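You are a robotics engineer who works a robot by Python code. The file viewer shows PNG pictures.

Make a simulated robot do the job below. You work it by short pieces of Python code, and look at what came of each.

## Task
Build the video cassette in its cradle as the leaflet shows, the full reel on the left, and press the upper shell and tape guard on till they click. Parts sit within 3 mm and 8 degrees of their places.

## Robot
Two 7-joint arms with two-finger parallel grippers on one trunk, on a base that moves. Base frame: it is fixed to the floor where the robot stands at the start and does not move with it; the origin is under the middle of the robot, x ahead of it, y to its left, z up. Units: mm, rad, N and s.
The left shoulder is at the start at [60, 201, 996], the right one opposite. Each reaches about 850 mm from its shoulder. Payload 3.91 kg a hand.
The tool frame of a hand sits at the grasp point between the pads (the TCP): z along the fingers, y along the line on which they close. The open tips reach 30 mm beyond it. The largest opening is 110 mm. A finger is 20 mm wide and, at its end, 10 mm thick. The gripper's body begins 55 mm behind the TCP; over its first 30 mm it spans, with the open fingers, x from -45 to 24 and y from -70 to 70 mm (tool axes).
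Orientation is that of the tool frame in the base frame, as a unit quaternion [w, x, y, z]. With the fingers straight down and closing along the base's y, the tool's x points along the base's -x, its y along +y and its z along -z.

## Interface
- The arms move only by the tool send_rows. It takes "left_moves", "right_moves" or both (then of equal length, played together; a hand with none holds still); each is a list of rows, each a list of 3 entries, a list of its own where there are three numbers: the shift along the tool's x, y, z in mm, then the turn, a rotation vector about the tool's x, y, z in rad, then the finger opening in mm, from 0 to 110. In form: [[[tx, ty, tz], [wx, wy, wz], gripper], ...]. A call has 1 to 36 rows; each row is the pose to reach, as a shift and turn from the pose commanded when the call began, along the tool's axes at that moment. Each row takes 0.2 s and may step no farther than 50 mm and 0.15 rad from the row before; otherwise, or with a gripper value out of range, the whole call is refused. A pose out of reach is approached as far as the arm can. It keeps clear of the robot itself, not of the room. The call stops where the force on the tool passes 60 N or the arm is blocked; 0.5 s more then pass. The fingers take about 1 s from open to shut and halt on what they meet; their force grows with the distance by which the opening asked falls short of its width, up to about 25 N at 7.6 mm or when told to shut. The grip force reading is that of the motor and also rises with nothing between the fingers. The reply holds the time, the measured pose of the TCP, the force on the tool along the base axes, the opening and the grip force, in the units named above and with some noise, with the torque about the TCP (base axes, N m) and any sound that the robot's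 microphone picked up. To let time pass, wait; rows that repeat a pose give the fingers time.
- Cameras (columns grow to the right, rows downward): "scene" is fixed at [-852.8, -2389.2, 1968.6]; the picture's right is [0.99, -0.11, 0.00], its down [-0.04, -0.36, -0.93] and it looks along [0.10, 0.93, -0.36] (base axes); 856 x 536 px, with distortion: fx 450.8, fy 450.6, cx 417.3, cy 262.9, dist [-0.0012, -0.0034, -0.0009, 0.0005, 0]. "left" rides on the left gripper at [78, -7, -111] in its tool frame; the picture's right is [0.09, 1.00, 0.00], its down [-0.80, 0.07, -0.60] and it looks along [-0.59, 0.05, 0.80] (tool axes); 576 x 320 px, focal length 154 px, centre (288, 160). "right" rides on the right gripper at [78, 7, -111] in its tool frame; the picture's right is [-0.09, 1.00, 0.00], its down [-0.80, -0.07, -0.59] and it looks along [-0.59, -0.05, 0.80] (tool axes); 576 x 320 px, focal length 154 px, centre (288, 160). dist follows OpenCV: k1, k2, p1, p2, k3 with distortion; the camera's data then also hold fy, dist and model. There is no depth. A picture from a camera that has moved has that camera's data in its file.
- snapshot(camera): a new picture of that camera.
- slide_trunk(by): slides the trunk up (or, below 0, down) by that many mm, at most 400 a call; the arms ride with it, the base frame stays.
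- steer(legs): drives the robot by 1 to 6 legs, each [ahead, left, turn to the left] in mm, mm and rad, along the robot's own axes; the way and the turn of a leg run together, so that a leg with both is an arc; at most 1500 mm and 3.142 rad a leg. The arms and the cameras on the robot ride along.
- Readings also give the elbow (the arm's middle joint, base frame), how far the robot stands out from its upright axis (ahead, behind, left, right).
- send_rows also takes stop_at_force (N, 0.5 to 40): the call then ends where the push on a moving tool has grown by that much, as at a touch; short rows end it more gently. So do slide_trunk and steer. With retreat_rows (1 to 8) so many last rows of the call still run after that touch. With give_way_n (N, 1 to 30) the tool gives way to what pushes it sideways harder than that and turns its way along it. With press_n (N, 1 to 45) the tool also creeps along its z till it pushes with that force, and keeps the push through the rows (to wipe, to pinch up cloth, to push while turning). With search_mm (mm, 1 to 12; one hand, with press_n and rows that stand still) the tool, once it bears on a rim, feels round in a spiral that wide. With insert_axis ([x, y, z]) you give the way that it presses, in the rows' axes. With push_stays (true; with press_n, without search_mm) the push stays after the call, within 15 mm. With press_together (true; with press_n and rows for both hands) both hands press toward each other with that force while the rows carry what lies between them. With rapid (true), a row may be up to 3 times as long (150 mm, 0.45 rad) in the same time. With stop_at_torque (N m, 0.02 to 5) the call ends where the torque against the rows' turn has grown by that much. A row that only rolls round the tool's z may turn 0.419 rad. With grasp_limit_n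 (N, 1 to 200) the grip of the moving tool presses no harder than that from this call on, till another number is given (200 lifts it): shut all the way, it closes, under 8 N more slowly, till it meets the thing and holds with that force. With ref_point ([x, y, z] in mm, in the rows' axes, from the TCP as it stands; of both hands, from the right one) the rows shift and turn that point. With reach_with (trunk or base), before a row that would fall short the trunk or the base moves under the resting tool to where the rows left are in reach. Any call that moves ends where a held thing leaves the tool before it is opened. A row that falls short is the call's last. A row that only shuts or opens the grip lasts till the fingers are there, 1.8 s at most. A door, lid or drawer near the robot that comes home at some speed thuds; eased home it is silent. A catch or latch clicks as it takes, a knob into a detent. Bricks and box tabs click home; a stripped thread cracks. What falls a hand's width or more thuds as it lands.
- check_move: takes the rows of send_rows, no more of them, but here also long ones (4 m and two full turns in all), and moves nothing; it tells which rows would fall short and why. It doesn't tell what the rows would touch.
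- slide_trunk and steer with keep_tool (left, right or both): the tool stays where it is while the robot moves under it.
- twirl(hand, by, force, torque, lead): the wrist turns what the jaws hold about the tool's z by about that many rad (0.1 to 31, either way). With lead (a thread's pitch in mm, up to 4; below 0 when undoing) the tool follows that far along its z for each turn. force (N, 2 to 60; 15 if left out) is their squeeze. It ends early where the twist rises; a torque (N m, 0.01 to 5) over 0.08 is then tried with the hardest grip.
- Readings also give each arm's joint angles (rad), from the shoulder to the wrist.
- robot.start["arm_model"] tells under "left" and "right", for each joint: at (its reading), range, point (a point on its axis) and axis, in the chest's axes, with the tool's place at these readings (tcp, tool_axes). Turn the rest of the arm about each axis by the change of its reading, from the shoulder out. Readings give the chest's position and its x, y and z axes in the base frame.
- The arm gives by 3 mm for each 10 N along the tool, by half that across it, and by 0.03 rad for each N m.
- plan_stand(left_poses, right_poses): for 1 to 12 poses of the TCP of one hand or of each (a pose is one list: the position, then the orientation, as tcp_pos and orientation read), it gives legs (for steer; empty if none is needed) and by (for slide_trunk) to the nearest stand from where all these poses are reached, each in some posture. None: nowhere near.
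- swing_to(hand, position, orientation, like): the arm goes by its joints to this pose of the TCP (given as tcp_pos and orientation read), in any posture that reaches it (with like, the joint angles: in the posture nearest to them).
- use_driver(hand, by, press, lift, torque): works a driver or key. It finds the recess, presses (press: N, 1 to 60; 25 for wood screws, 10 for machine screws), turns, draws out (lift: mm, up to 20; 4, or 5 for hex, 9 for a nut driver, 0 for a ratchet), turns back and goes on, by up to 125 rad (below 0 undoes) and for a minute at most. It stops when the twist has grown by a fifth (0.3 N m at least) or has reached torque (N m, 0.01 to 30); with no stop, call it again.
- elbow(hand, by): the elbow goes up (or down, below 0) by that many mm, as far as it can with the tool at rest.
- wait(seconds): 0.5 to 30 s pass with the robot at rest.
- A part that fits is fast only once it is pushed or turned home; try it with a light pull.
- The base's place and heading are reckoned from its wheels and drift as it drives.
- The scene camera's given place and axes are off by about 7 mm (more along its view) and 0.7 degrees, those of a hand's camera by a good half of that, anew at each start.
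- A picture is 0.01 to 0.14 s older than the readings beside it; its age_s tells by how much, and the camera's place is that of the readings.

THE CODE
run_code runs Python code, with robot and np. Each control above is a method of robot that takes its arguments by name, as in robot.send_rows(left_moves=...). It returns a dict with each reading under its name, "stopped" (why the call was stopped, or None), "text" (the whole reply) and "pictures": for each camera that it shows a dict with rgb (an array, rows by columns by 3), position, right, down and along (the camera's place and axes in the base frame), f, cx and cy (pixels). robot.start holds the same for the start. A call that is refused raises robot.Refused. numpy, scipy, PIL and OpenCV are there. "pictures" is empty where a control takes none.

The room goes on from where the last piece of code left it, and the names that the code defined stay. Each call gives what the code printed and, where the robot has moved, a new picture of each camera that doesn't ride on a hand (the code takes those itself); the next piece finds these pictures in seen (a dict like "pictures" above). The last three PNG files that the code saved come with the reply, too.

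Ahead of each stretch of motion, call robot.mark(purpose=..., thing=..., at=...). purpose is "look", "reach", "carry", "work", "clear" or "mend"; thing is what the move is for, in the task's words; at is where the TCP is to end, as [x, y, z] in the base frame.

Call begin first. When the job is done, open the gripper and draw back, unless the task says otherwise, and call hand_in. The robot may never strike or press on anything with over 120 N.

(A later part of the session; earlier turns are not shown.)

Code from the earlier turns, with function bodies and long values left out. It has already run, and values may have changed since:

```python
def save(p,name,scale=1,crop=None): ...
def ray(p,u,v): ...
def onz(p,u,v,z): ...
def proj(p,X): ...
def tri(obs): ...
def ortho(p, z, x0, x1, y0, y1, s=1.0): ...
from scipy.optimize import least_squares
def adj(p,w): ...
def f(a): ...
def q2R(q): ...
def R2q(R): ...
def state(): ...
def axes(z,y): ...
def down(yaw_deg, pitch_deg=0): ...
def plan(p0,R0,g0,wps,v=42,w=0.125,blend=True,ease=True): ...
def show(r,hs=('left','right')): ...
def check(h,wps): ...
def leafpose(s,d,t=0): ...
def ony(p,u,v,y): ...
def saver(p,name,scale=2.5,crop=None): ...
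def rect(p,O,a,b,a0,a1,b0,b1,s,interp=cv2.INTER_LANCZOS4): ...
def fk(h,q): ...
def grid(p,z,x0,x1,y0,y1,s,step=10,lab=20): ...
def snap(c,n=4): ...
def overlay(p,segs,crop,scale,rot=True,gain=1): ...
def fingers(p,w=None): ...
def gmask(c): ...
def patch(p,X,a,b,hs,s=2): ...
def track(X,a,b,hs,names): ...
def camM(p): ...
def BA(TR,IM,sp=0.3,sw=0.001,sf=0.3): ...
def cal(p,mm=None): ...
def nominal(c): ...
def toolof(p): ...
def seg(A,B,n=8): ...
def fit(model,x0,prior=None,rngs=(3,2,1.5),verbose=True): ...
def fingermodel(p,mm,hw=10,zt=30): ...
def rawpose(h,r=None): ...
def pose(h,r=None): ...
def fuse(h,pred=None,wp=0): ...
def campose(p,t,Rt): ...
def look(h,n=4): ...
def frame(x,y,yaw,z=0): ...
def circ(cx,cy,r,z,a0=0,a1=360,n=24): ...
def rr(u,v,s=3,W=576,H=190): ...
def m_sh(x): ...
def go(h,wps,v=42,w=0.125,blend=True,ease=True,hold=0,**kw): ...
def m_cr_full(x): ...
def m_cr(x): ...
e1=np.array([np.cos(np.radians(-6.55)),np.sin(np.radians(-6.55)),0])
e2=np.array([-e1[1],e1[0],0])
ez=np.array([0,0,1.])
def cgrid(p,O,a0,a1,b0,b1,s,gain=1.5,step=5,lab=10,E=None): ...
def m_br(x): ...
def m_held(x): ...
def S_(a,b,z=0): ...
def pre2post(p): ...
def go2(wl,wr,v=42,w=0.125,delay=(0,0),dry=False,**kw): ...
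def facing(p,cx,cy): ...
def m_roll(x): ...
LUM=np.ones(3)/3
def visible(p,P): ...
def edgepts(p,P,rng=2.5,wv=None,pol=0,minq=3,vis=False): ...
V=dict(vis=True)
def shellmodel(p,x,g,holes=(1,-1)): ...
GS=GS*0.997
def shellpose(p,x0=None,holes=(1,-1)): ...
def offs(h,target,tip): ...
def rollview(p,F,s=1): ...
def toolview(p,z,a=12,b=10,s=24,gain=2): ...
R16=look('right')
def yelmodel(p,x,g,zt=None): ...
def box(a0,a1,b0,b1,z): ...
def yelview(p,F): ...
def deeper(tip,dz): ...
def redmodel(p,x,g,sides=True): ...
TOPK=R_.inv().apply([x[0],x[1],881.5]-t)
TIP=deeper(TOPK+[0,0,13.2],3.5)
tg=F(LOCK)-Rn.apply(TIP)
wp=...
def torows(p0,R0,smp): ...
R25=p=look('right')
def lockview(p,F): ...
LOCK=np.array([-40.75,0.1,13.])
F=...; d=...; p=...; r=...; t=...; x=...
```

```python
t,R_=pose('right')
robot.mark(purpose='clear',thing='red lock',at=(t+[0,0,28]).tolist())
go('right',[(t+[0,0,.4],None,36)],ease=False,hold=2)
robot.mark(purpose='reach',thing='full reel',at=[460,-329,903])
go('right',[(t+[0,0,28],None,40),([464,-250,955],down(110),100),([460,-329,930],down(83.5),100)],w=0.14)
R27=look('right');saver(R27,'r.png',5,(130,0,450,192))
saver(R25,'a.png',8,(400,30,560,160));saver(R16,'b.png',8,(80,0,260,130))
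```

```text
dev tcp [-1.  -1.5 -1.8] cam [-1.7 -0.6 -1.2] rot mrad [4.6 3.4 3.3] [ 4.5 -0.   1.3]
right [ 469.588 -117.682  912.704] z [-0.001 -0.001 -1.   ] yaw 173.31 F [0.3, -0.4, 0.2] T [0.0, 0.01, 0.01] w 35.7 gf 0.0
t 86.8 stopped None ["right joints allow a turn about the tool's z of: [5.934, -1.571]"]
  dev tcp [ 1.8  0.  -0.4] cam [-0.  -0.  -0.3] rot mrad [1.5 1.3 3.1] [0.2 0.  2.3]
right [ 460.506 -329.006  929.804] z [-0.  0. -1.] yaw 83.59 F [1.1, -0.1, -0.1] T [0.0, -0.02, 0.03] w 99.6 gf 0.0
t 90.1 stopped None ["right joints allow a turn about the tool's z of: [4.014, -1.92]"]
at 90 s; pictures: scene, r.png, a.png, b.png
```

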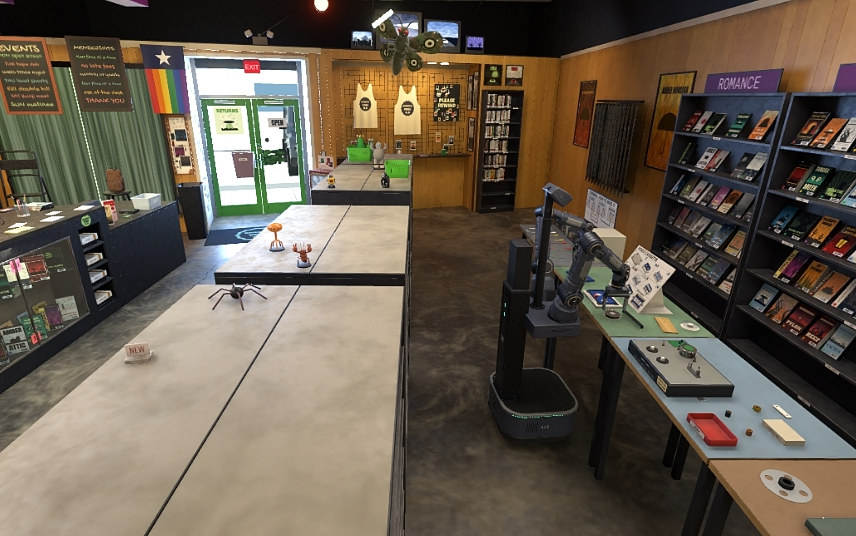

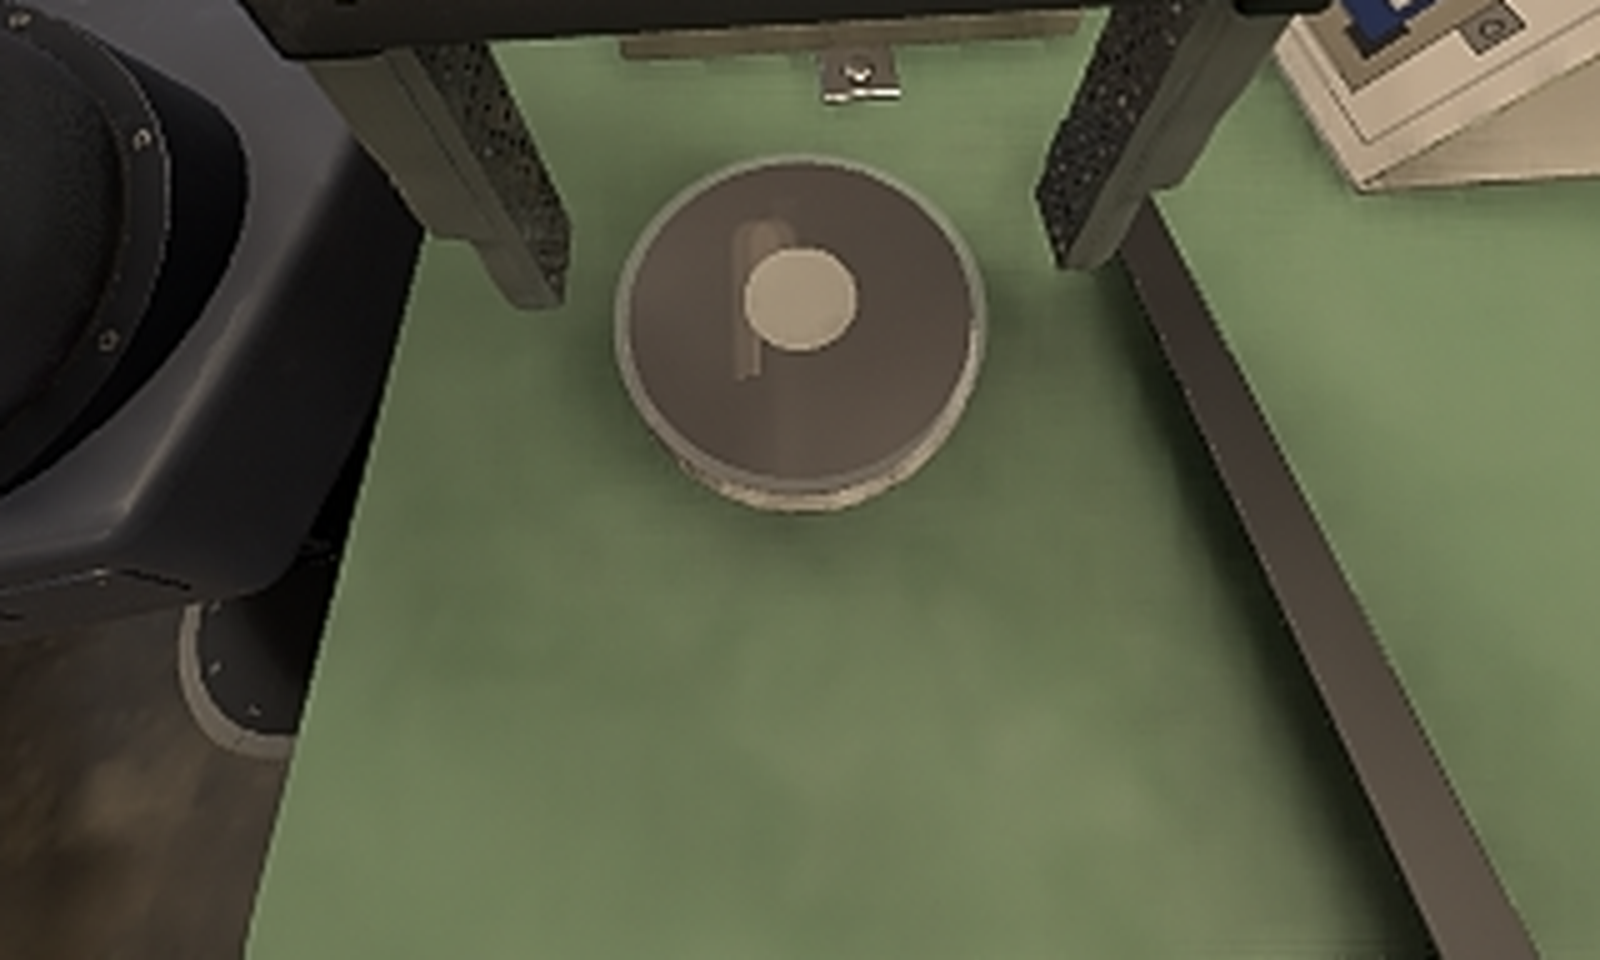

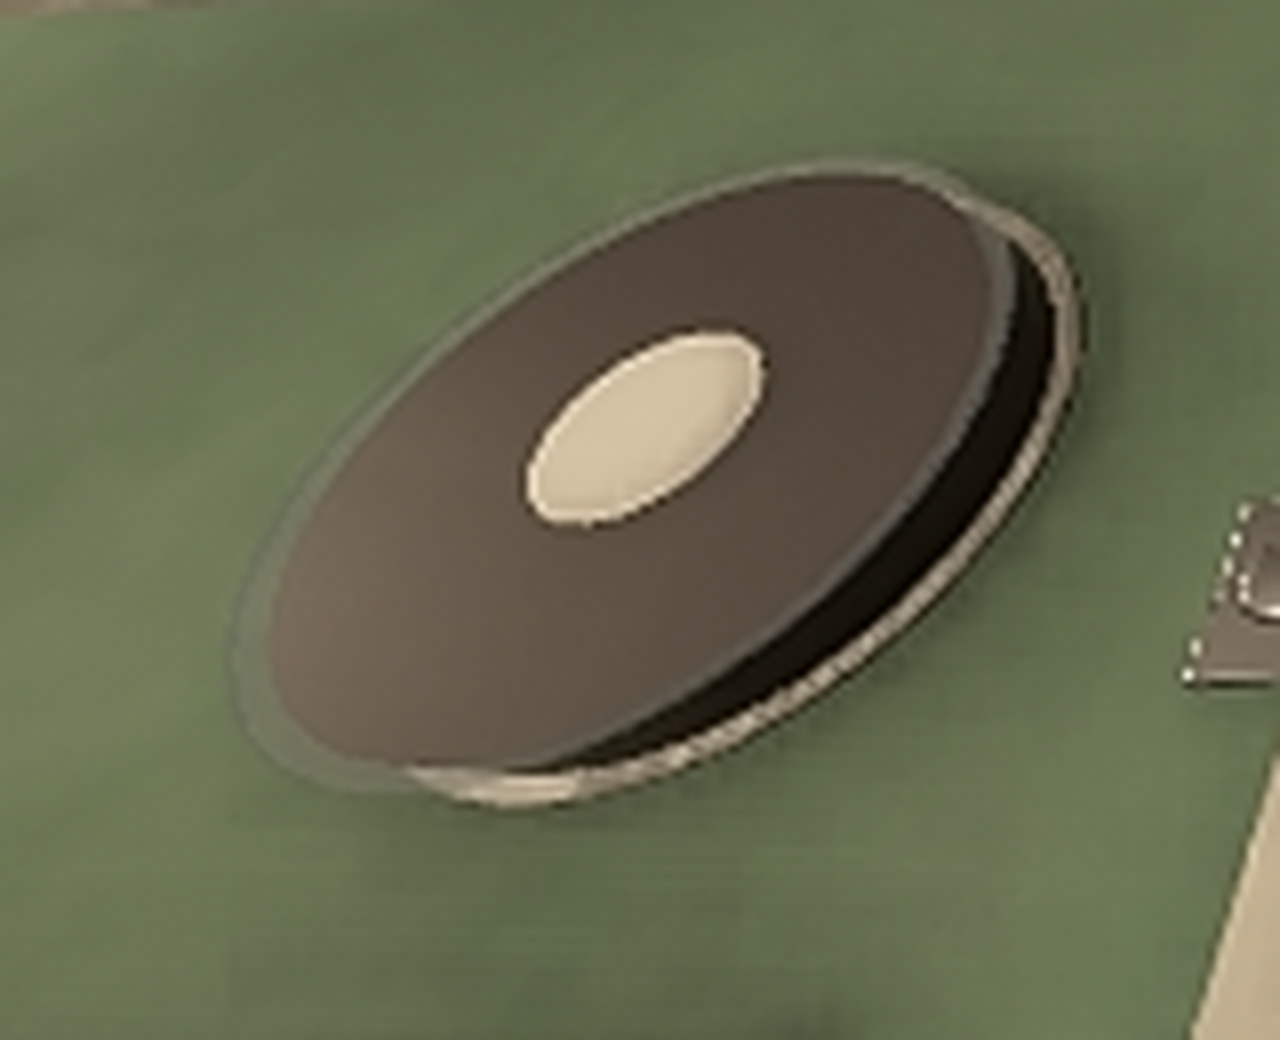

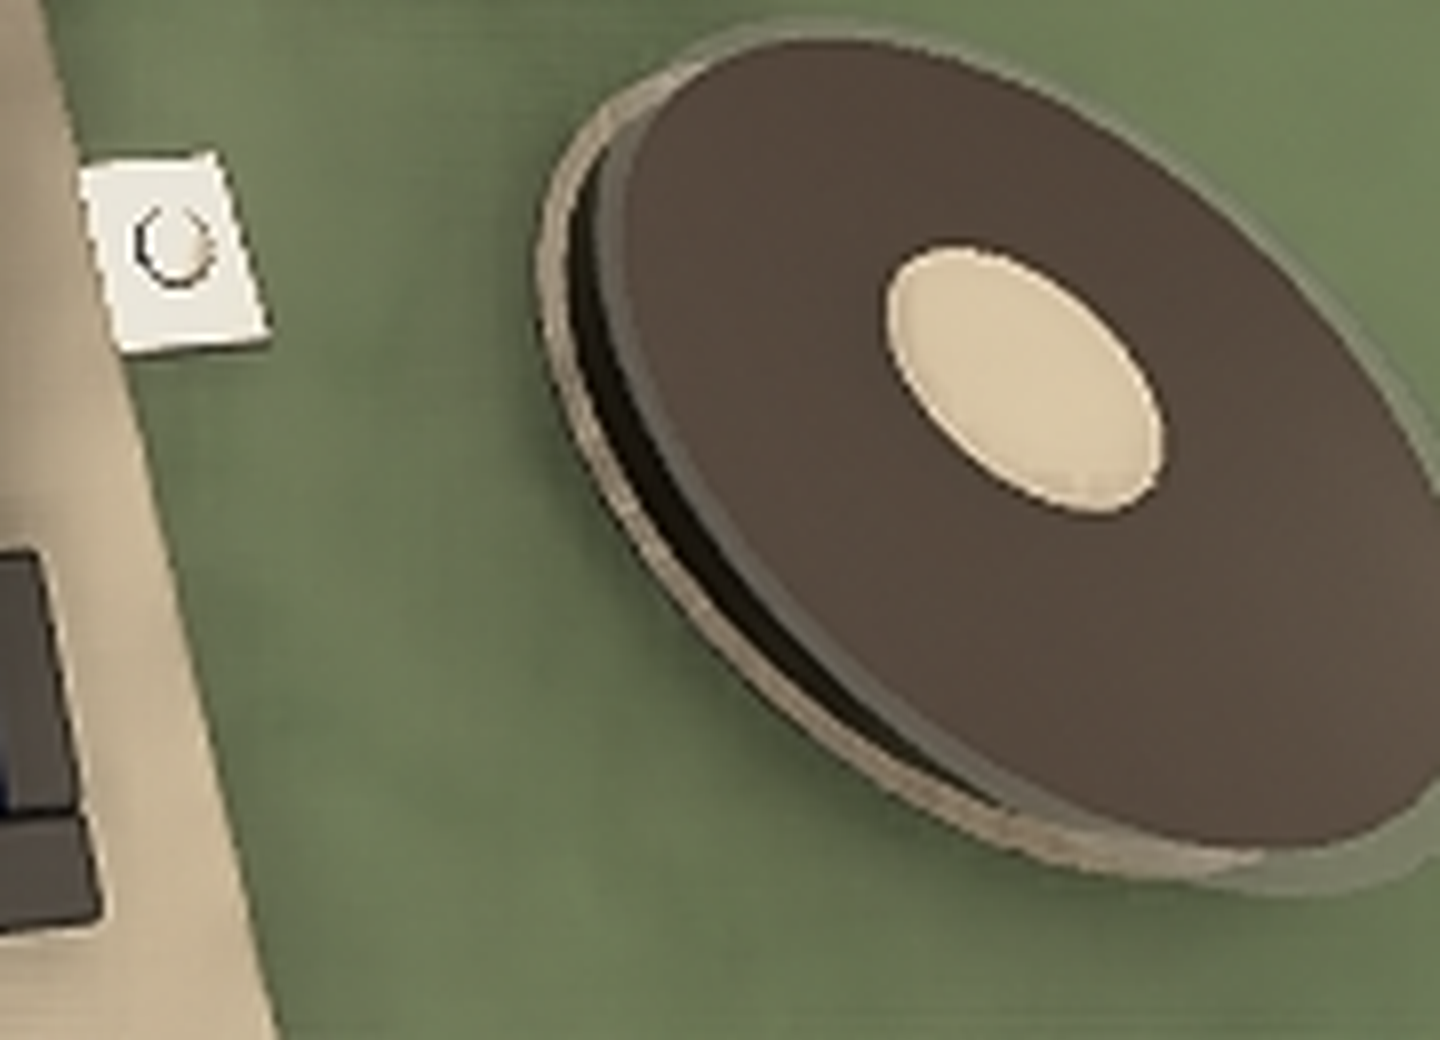

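```python
def reelmodel(p,c,g,full=True):
    rh,rt,rf,hl=g;a=facing(p,c[0],c[1])
    o=[(p,circ(c[0],c[1],rh,c[2],*( (0,345,20) if full else (a+70,a+290,16))),V),(p,circ(c[0],c[1],rf,c[2]-hl,a-50,a+50,14),V),(p,circ(c[0],c[1],rf,c[2],a+110,a+250,20),dict(vis=True,minq=2))]
    if full:o.append((p,circ(c[0],c[1],rt,c[2]-1,a+100,a+260,20),dict(vis=True,wv=np.array([-1,1,0.]))))
    return o
xq=fit(lambda x:sum([reelmodel(p,x[:3],x[3:]) for p in(R16,R25,R27)],[]),[460,-329,878,12.8,39.5,42.5,15],prior=np.array([5,5,5,1,1,1,2]),rngs=(3,2,1.3))
GRL=xq[3:]
for p in(R16,R25,R27):x=fit(lambda x:reelmodel(p,[*x,xq[2]],GRL),xq[:2],prior=np.ones(2)*5,rngs=(2,1.3))
overlay(R27,[c[1] for c in reelmodel(R27,[*x,xq[2]],GRL)],(230,80,350,180),10,gain=1.3).save('a.png')
```

```text
x [ 458.33 -328.56  877.68   12.99   39.62   38.87   15.86] sd [0.05 0.06 0.11 0.05 0.11 0.11 0.3 ] 
 res [(20, -0.01), (14, -0.04), (20, 0.26), (20, 0.02), (17, -0.1), (14, 0.22), (14, -0.05), (13, 0.05), (20, 0.0), (12, -0.8), (20, -0.02), (17, -0.35)]
x [ 458.4  -328.57] sd [0.06 0.07] 
 res [(20, -0.05), (14, -0.07), (20, 0.27), (20, -0.03)]
x [ 457.5  -327.69] sd [0.11 0.11] 
 res [(20, 0.08), (14, 0.37), (17, 0.81), (20, 0.53)]
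x [ 458.33 -328.59] sd [0.09 0.08] 
 res [(20, -0.01), (12, -0.77), (20, -0.04), (16, -0.37)]
at 90 s; pictures: a.png
```

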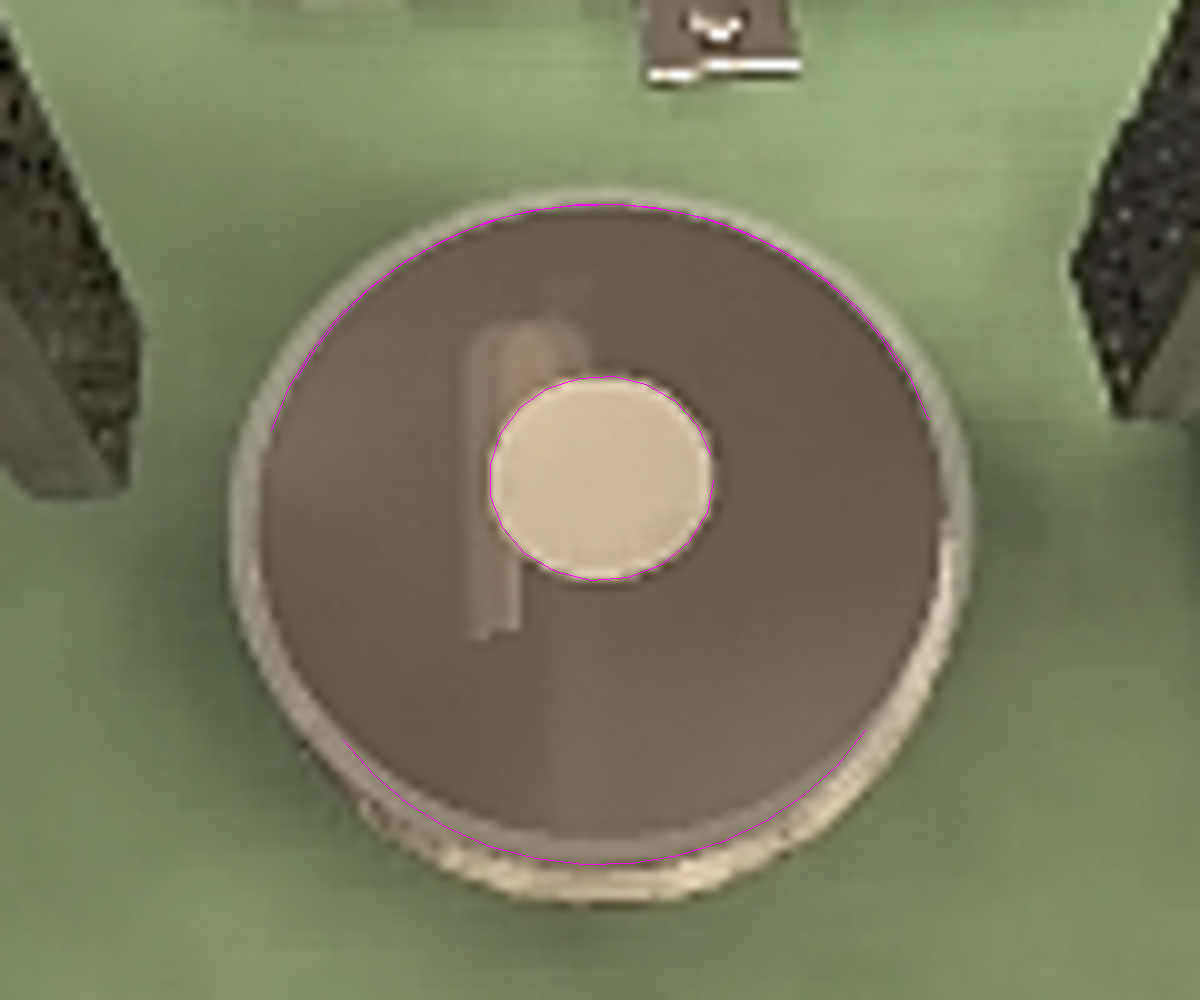

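```python
def reelmodel(p,c,g,full=True):
    rh,rt,rf,hl=g;a=facing(p,c[0],c[1])
    o=[(p,circ(c[0],c[1],rh,c[2],*( (0,345,20) if full else (a+70,a+290,16))),V),(p,circ(c[0],c[1],rf,c[2]-hl,a-50,a+50,14),dict(vis=True,wv=np.array([-1,1,0.]),minq=2))]
    if full:o.append((p,circ(c[0],c[1],rt,c[2]-1,a+100,a+260,20),dict(vis=True,wv=LUM)))
    return o
xq=fit(lambda x:sum([reelmodel(p,x[:3],x[3:]) for p in(R16,R25,R27)],[]),[458.3,-328.6,877.7,13,39.5,42.7,15],prior=np.array([5,5,5,1,1,.3,2]),rngs=(1.5,1.3));GRL=xq[3:]
go('right',[([x[0],x[1],903.2],down(83.5),96)],v=12)
p=look('right');x=fit(lambda x:reelmodel(p,x,GRL),xq[:3],prior=np.ones(3)*5,rngs=(3,1.3))
t,R_=pose('right');print(R_.inv().apply(x-t))
go('right',[(None,None,76)],ease=False)
R28=p=look('right');x=fit(lambda x:reelmodel(p,x,GRL),x,prior=np.ones(3)*5,rngs=(3,1.3))
t,R_=pose('right');TOPR=R_.inv().apply(x-t);print(TOPR)
overlay(p,[c[1] for c in reelmodel(p,x,GRL)],(220,80,360,185),10,gain=1.3).save('a.png')
```

```text
x [ 458.34 -328.69  877.79   12.99   39.48   42.83   15.53] sd [0.04 0.05 0.1  0.05 0.08 0.12 0.32] 
 res [(20, -0.01), (14, 0.09), (20, 0.04), (15, -0.16), (14, -0.28), (15, 0.22), (20, 0.02), (14, -0.05), (20, -0.03)]
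  dev tcp [ 0.1  0.5 -0.9] cam [-0.8 -0.   0.3] rot mrad [0.3 5.6 4.6] [0.1 4.6 4.2]
right [ 458.234 -328.526  903.13 ] z [-0.001  0.    -1.   ] yaw 83.56 F [0.2, -0.4, -0.2] T [-0.05, 0.0, -0.02] w 96.6 gf 0.0
t 91.2 stopped None ["right joints allow a turn about the tool's z of: [4.014, -1.92]"]
x [ 458.7  -329.01  877.15] sd [0.07 0.11 0.19] 
 res [(20, 0.01), (14, -0.05), (20, -0.0)]
[ 0.424 -0.551 25.975]
  dev tcp [ 0.4 -1.3 -0.2] cam [-1.3 -1.7 -1. ] rot mrad [ 1.1 -5.6 -6.5] [-2.1 -5.3 -6.7]
right [ 458.116 -328.894  902.973] z [ 0. -0. -1.] yaw 83.47 F [0.4, 1.3, 1.6] T [0.03, 0.0, -0.03] w 84.9 gf 23.6
t 92.0 stopped None ["right joints allow a turn about the tool's z of: [4.014, -1.92]"]
x [ 458.11 -329.31  877.37] sd [0.07 0.11 0.19] 
 res [(20, 0.01), (14, 0.0), (19, 0.04)]
[ 0.413 -0.044 25.604]
at 92 s; pictures: scene, a.png
```

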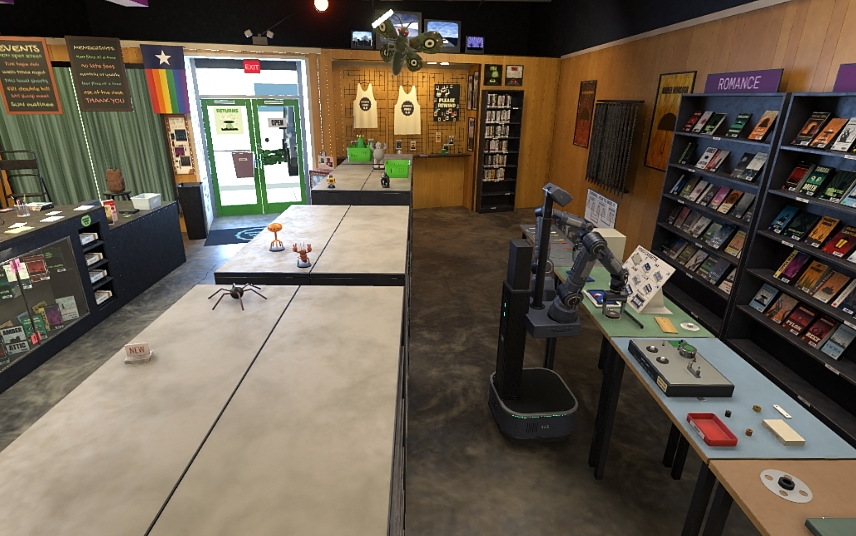

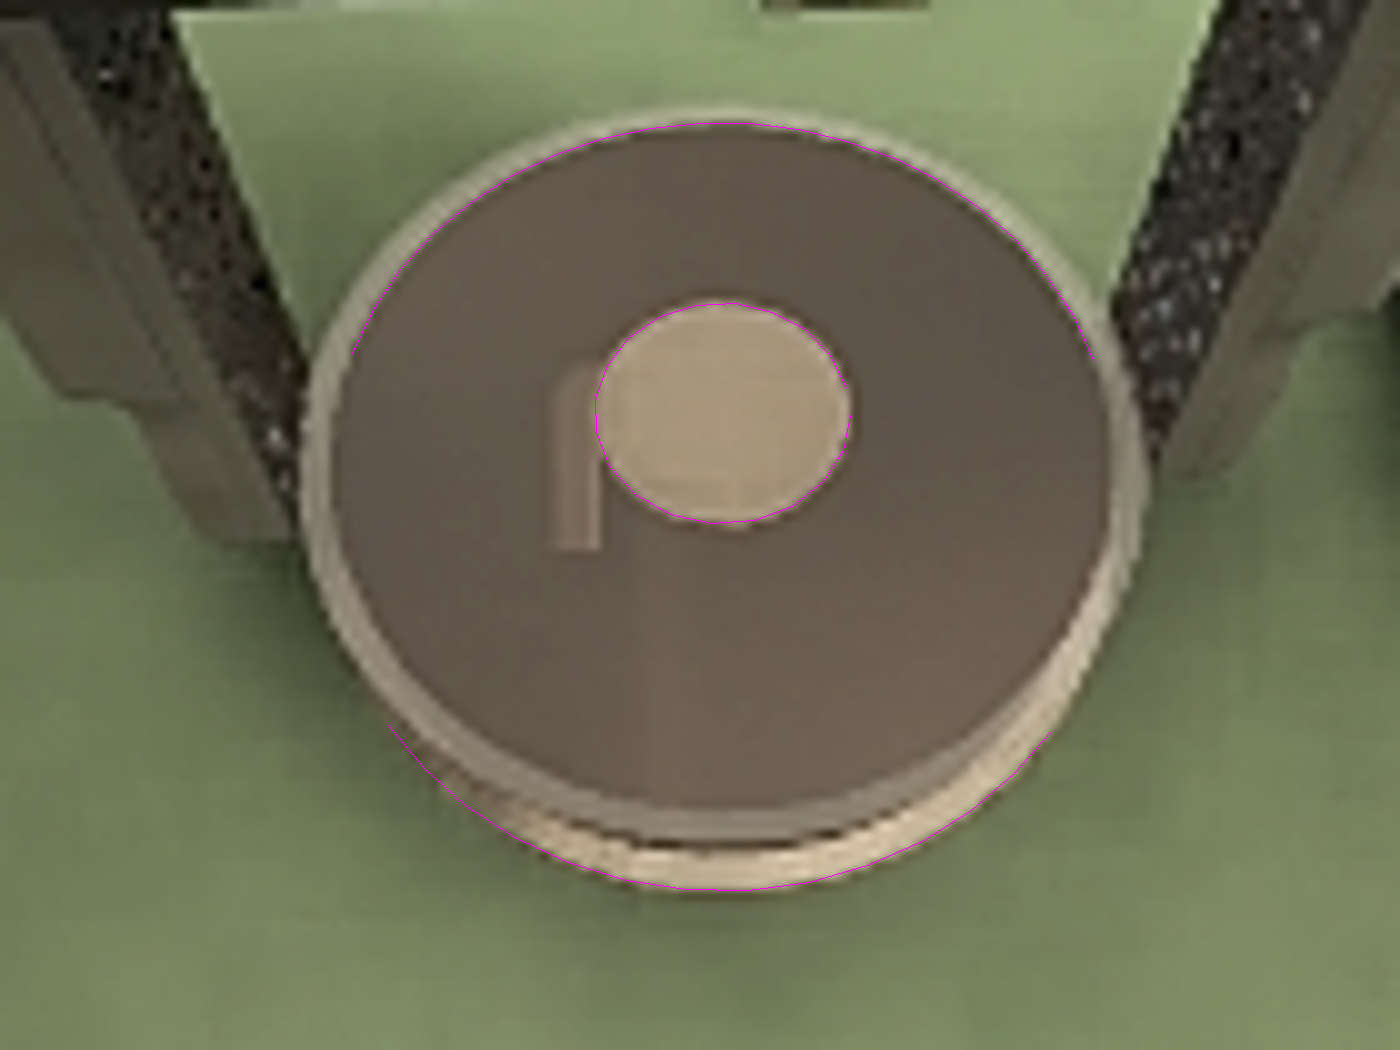

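```python
x8=np.array([504.3,-121.6,-6.55,874]);F=frame(*x8)
HL=np.array([GS[0],GS[1],0]);TIP=TOPR+[0,0,15.5]
t,R_=pose('right');tg=F(HL)-R_.apply(TIP)
robot.mark(purpose='carry',thing='full reel',at=tg.tolist())
go('right',[(t+[0,0,40],None,None),([478,-250,955],None,None),(tg+[-3,-25,38],None,None),(tg+[0,0,22],None,None)],v=32)
R29=p=look('right');t,R_=pose('right')
def shell2(p,x,b1=10):
    F=frame(*x);ha,hb,hr,W,Lh,H,ft=GS
    c=F([ha,-hb,0]);a=facing(p,c[0],c[1])-x[2]
    return [(p,F(circ(ha,-hb,hr,-.7,0,345,24)),V)]+[(p,F(seg([s*W,-62,H],[s*W,b1,H],16)),V) for s in(1,-1)]
x=fit(lambda x:shell2(p,x),x8,prior=np.ones(4)*5,rngs=(3,1.5));F=frame(*x)
c=fit(lambda x:reelmodel(p,x,GRL)[:1],t+R_.apply(TOPR),prior=np.array([5,5,.2]),rngs=(2,1.3));print(R_.inv().apply(c-t))
t,d=offs('right',F(HL),TIP)
overlay(p,[c[1] for c in reelmodel(p,t+R_.apply(TOPR),GRL)+shell2(p,x)],(190,0,390,192),6,gain=1.3).save('a.png')
```

```text
dev tcp [ 0.4  0.9 -1.8] cam [-1.7  0.9 -2. ] rot mrad [-0.1 -2.8 -4.8] [-1.1 -3.6 -6.5]
right [507.629 -75.687 936.007] z [ 0.002 -0.    -1.   ] yaw 83.28 F [-1.2, 0.0, -1.9] T [0.03, -0.03, -0.02] w 84.9 gf 23.3
t 94.7 stopped None ["right joints allow a turn about the tool's z of: [4.712, -3.142]"]
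!! changed px right 10
x [ 506.94 -120.95   -9.26  872.34] sd [0.23 0.1  0.29 0.3 ] 
 res [(24, -0.14), (15, 0.54), (10, -0.07)]
x [507.69 -76.07 910.39] sd [0.1  0.15 0.19] 
 res [(20, 0.0)]
[ 0.365 -0.057 25.617]
offset e1,e2,z [  5.038   0.514 -22.564]
at 95 s; pictures: scene, a.png
```

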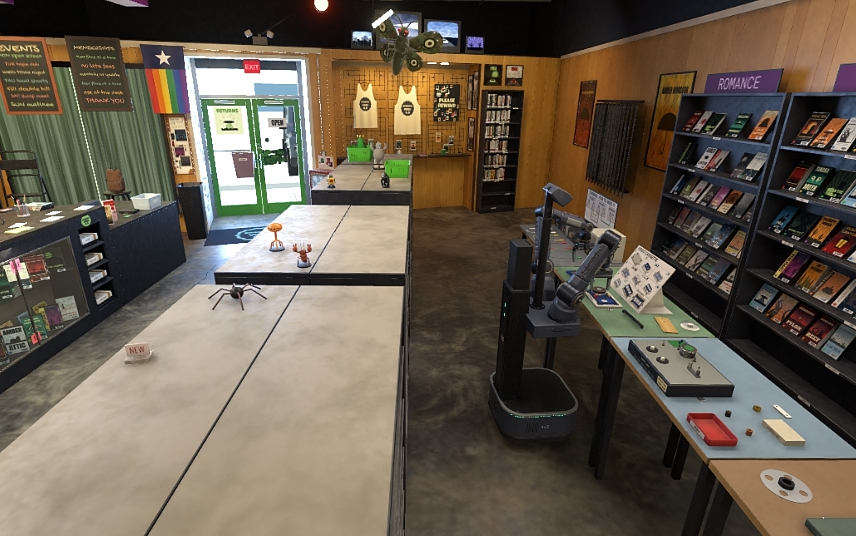

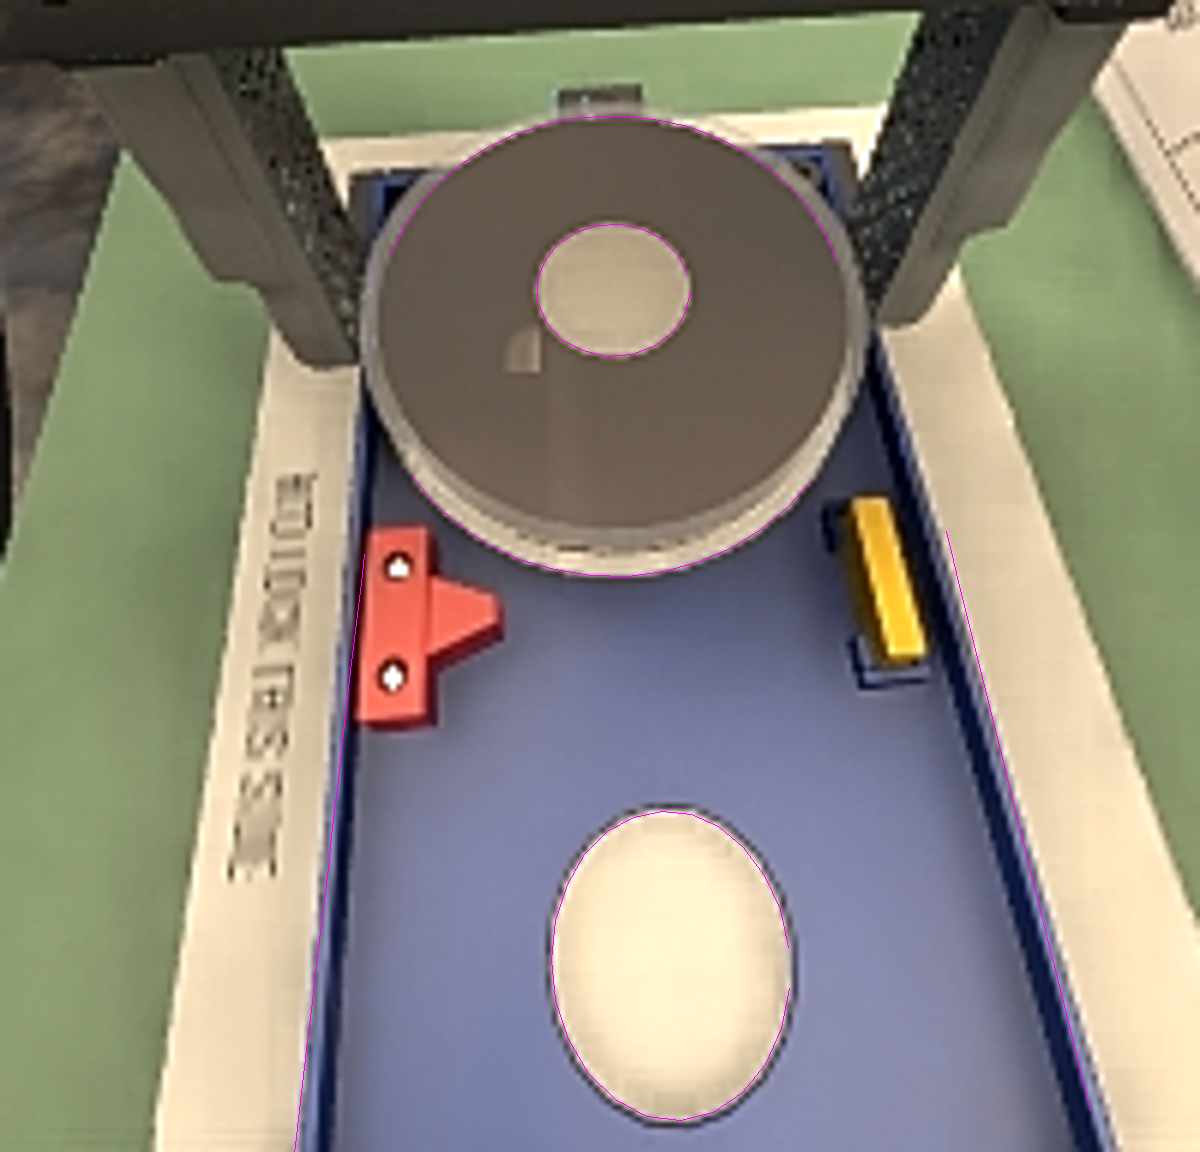

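```python
VB=dict(vis=True,wv=np.array([1,0.3,-1.]))
def shell2(p,x,b1=5):
    F=frame(*x);ha,hb,hr,W,Lh,H,ft=GS
    return [(p,F(circ(ha,-hb,hr,-1.5,0,345,24)),VB)]+[(p,F(seg([s*W,-58,H],[s*W,b1,H],24)),VB) for s in(1,-1)]
def fit(model,x0,prior=None,rngs=(3,2,1.5),verbose=True):
    x=np.array(x0,float);x0=x.copy()
    for k,rng in enumerate(rngs):
        ob=[edgepts(c[0],c[1],rng,**(c[2] if len(c)>2 else {})) for c in model(x)]
        def res(dx,sep=False):
            o=[]
            for c,e in zip(model(x0+dx),ob):
                if e:o.append(((proj(c[0],c[1][[a[0] for a in e]])-[a[1] for a in e])*[a[2] for a in e]).sum(1)/0.25)
                else:o.append(np.zeros(0))
            if sep:return o
            if prior is not None:o.append(dx/prior)
            return np.concatenate(o)
        r=least_squares(res,x-x0,loss='soft_l1' if k==0 else 'cauchy',diff_step=None);x=x0+r.x
    if verbose:print('x',x.round(2),'sd',np.sqrt(np.diag(np.linalg.pinv(r.jac.T@r.jac))).round(2),'\n res',[(len(a),round(float(np.median(a))*.25,2),round(float(np.std(a))*.25,2)) if len(a) else None for a in res(x-x0,True)])
    return x
x=fit(lambda x:shell2(p,x),x8,prior=np.ones(4)*5,rngs=(4,2,1.5));F=frame(*x)
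t,d=offs('right',F(HL),TIP)
overlay(p,[c[1] for c in shell2(p,x)]+[[F([-40.6,s*8,13])] for s in(1,-1)],(190,0,390,192),6,gain=1.3).save('a.png')
```

```text
x [ 505.   -120.48   -6.55  874.97] sd [0.07 0.07 0.12 0.13] 
 res [(24, -0.03, 0.19), (24, -0.05, 0.06), (23, -0.02, 0.16)]
offset e1,e2,z [  0.924   0.745 -19.936]
at 95 s; pictures: a.png
```

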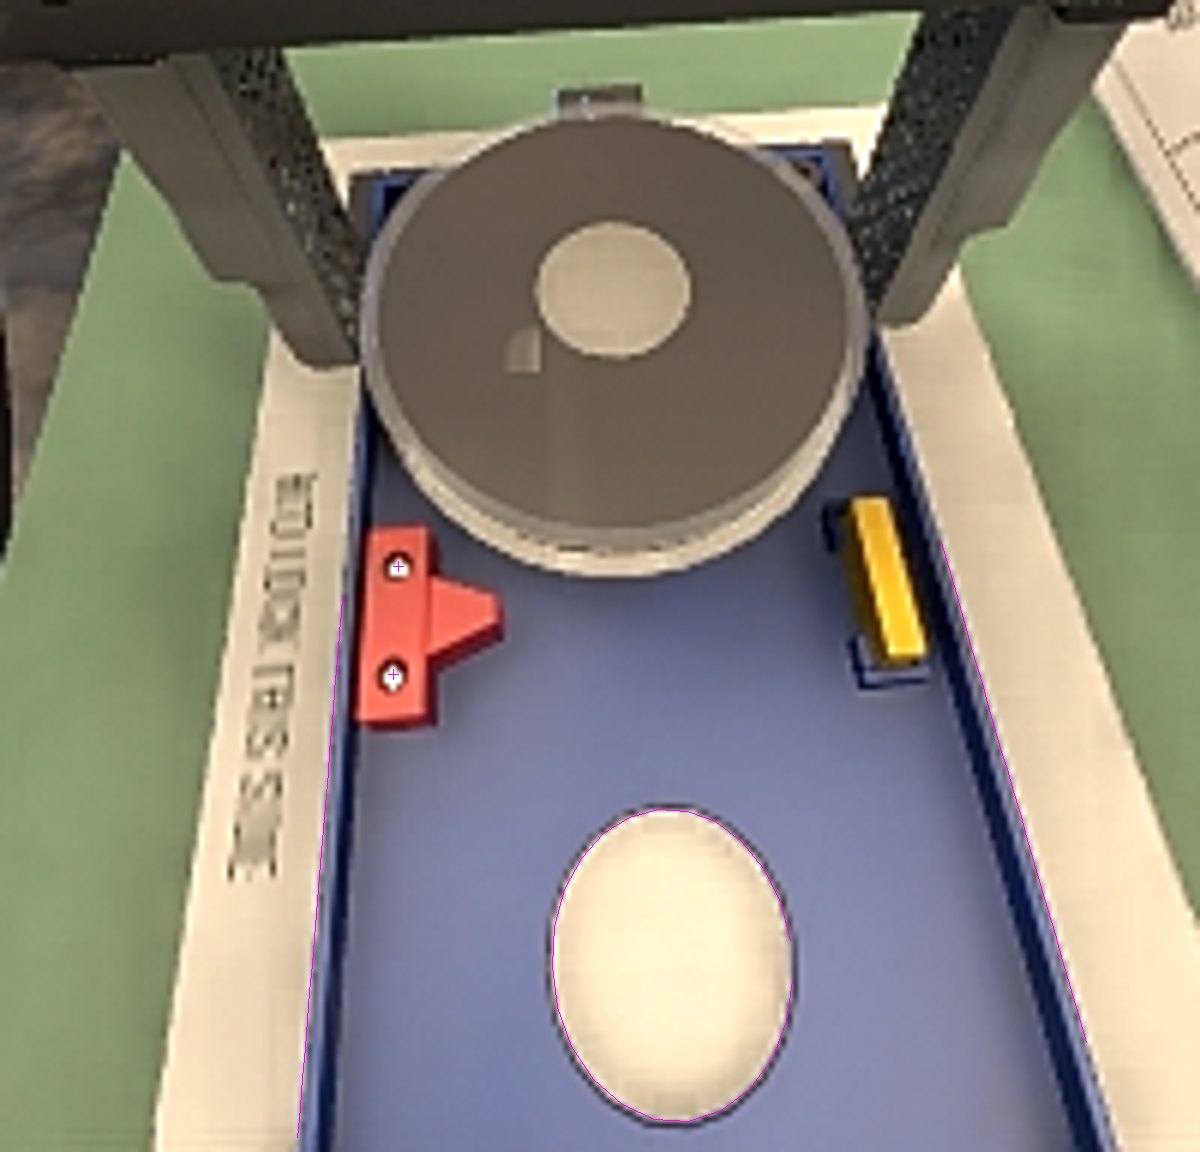

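```python
r=go('right',[(t+[d[0],d[1],-3]-0.4*e2,None,None),(t+d-0.4*e2+[0,0,-1.5],None,None)],v=3.5,stop_at_force=3.5)
R30=p=look('right');t,R_=pose('right')
x=fit(lambda x:shell2(p,x),x,prior=np.ones(4)*5,rngs=(4,2,1.5));F=frame(*x)
c=fit(lambda x:reelmodel(p,x,GRL)[:1],t+R_.apply(TOPR),prior=np.array([5,5,.2]),rngs=(2,1.3));print(R_.inv().apply(c-t))
t,d=offs('right',F(HL),TIP)
overlay(p,[c[1] for c in reelmodel(p,t+R_.apply(TOPR),GRL)+shell2(p,x)],(190,0,390,192),6,gain=1.3).save('a.png')
```

```text
dev tcp [-0.1  0.1  3.5] cam [-0.8  0.3  4. ] rot mrad [ 0.2 -0.9 -1.6] [-2.3 -0.5 -2. ]
right [508.126 -75.233 918.316] z [ 0.003 -0.001 -1.   ] yaw 83.18 F [-0.2, -0.4, -0.4] T [-0.03, 0.0, 0.01] w 84.9 gf 23.3
t 96.9 stopped stopped in row 8 (right hand): the force on the tool changed by as much as was asked; the commanded pose now lies on the row's line, as far along as the tool got ["right joints allow a turn about the tool's z of: [4.712, -3.142]", "stopped in row 8 (right hand): the force on the tool changed by as much as was asked; the commanded pose now lies on the row's line, as far along as the tool got"]
x [ 504.2  -120.45   -6.76  875.34] sd [0.07 0.1  0.12 0.11] 
 res [(19, -0.04, 0.25), (24, -0.03, 0.08), (22, -0.1, 0.14)]
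x [508.21 -75.63 892.7 ] sd [0.1  0.15 0.2 ] 
 res [(20, -0.0, 0.1)]
[ 0.36  -0.062 25.621]
offset e1,e2,z [-0.178  0.219 -1.875]
at 97 s; pictures: scene, a.png
```

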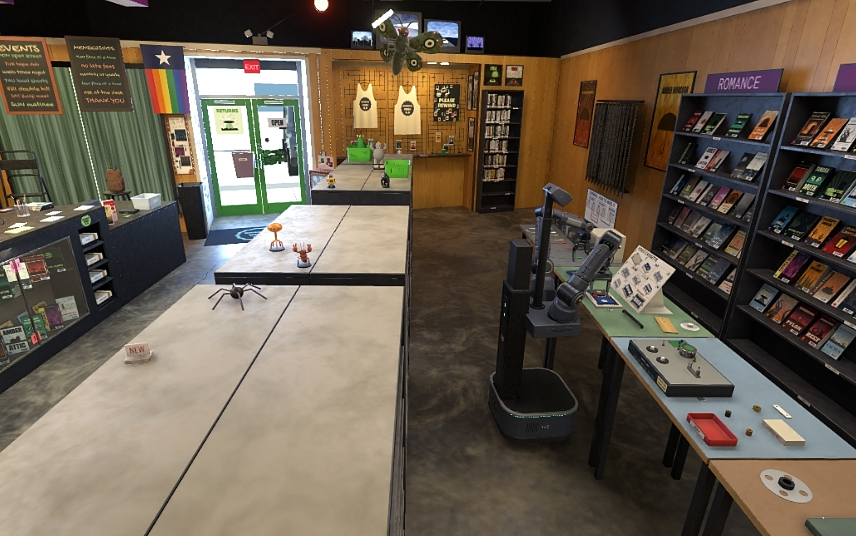

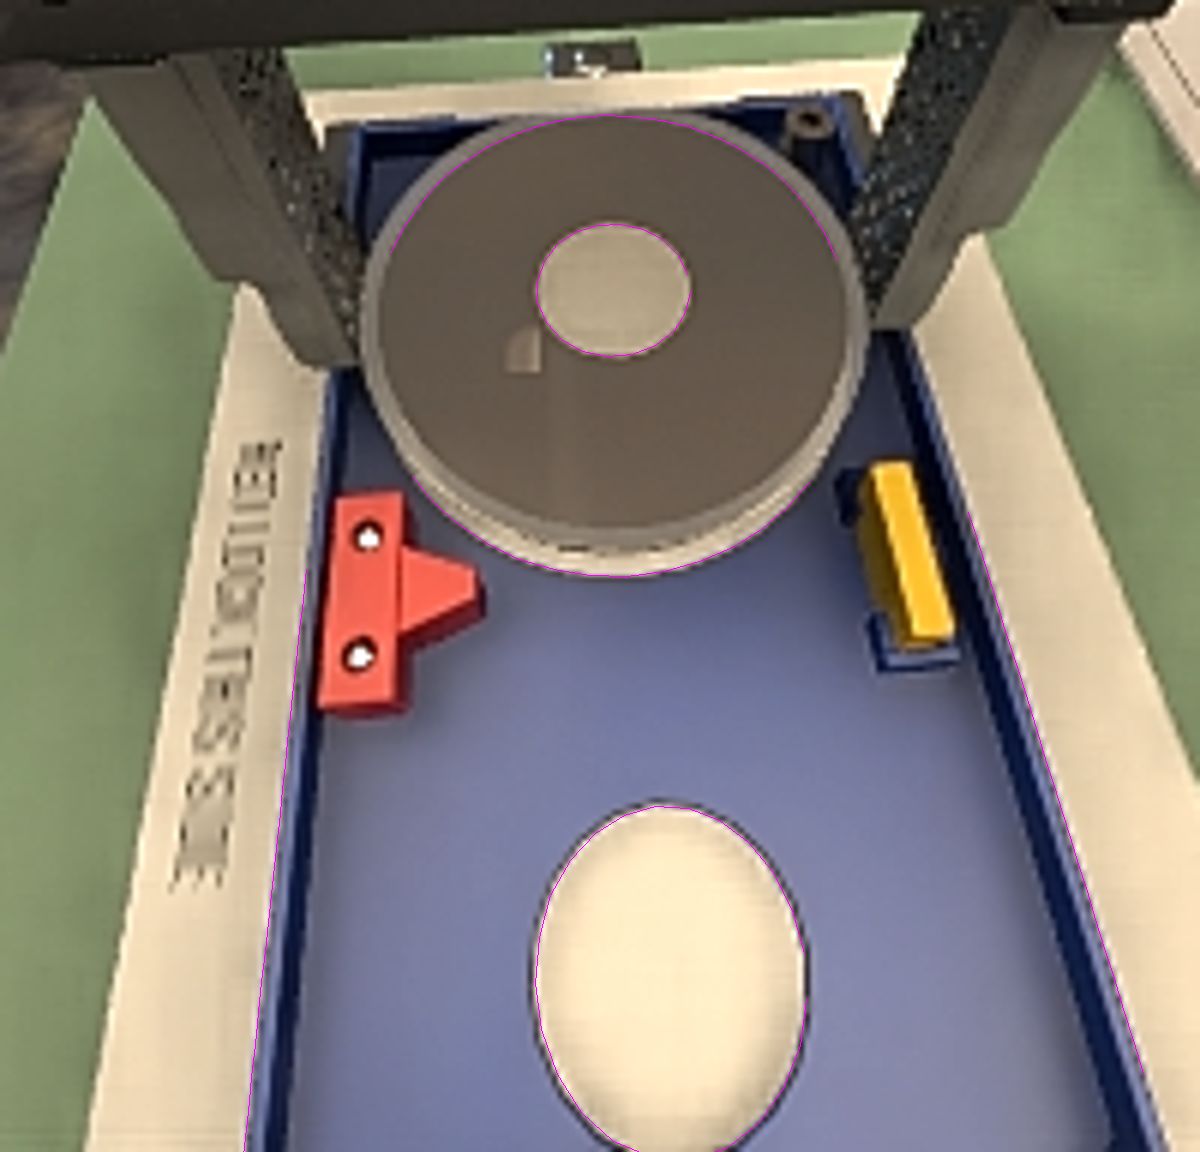

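```python
robot.mark(purpose='clear',thing='full reel',at=(t+[0,0,30]).tolist())
go('right',[(t+[0,0,.5],None,96)],ease=False,hold=2)
R31=p=look('right');t,R_=pose('right')
x=fit(lambda x:shell2(p,x),x,prior=np.ones(4)*5,rngs=(4,2,1.5));F=frame(*x)
c=fit(lambda x:[reelmodel(p,x,GRL)[0],(p,circ(x[0],x[1],GRL[1],x[2]-1,170,380,30),dict(wv=LUM))],t+R_.apply(TOPR)-[0,0,2],prior=np.array([5,5,5]),rngs=(2,1.3));print(R_.inv().apply(c-t),(c-F(HL))@np.c_[e1,e2,ez])
overlay(p,[c[1] for c in reelmodel(p,t+R_.apply(TOPR),GRL)+shell2(p,x)],(190,0,390,192),6,gain=1.3).save('a.png')
p=R30;t,R_=p['tcp'];c=fit(lambda x:[reelmodel(p,x,GRL)[0],(p,circ(x[0],x[1],GRL[1],x[2]-1,170,380,30),dict(wv=LUM))],t+R_.apply(TOPR),prior=np.array([5,5,5]),rngs=(2,1.3));print(R_.inv().apply(c-t))
```

```text
dev tcp [ 1.3  1.9 -0.1] cam [ 0.2  1.3 -0.5] rot mrad [-2.9  1.4  0.2] [-0.9  0.1 -1.3]
right [508.314 -74.83  918.745] z [ 0.002 -0.002 -1.   ] yaw 83.17 F [0.1, -0.2, -0.9] T [-0.02, -0.01, 0.01] w 96.0 gf 0.1
t 98.0 stopped None ["right joints allow a turn about the tool's z of: [4.712, -3.142]"]
x [ 504.55 -120.81   -6.8   875.34] sd [0.07 0.11 0.12 0.11] 
 res [(19, -0.03, 0.27), (24, -0.03, 0.05), (22, -0.05, 0.16)]
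x [508.22 -76.27 893.51] sd [0.07 0.1  0.23] 
 res [(20, 0.12, 0.13), (30, -0.02, 0.11)]
[ 1.403 -0.014 25.24 ] [-0.176 -0.462 18.172]
x [508.04 -76.27 893.55] sd [0.07 0.1  0.24] 
 res [(20, 0.07, 0.14), (30, -0.01, 0.13)]
[ 1.017  0.029 24.763]
at 98 s; pictures: scene, a.png
```

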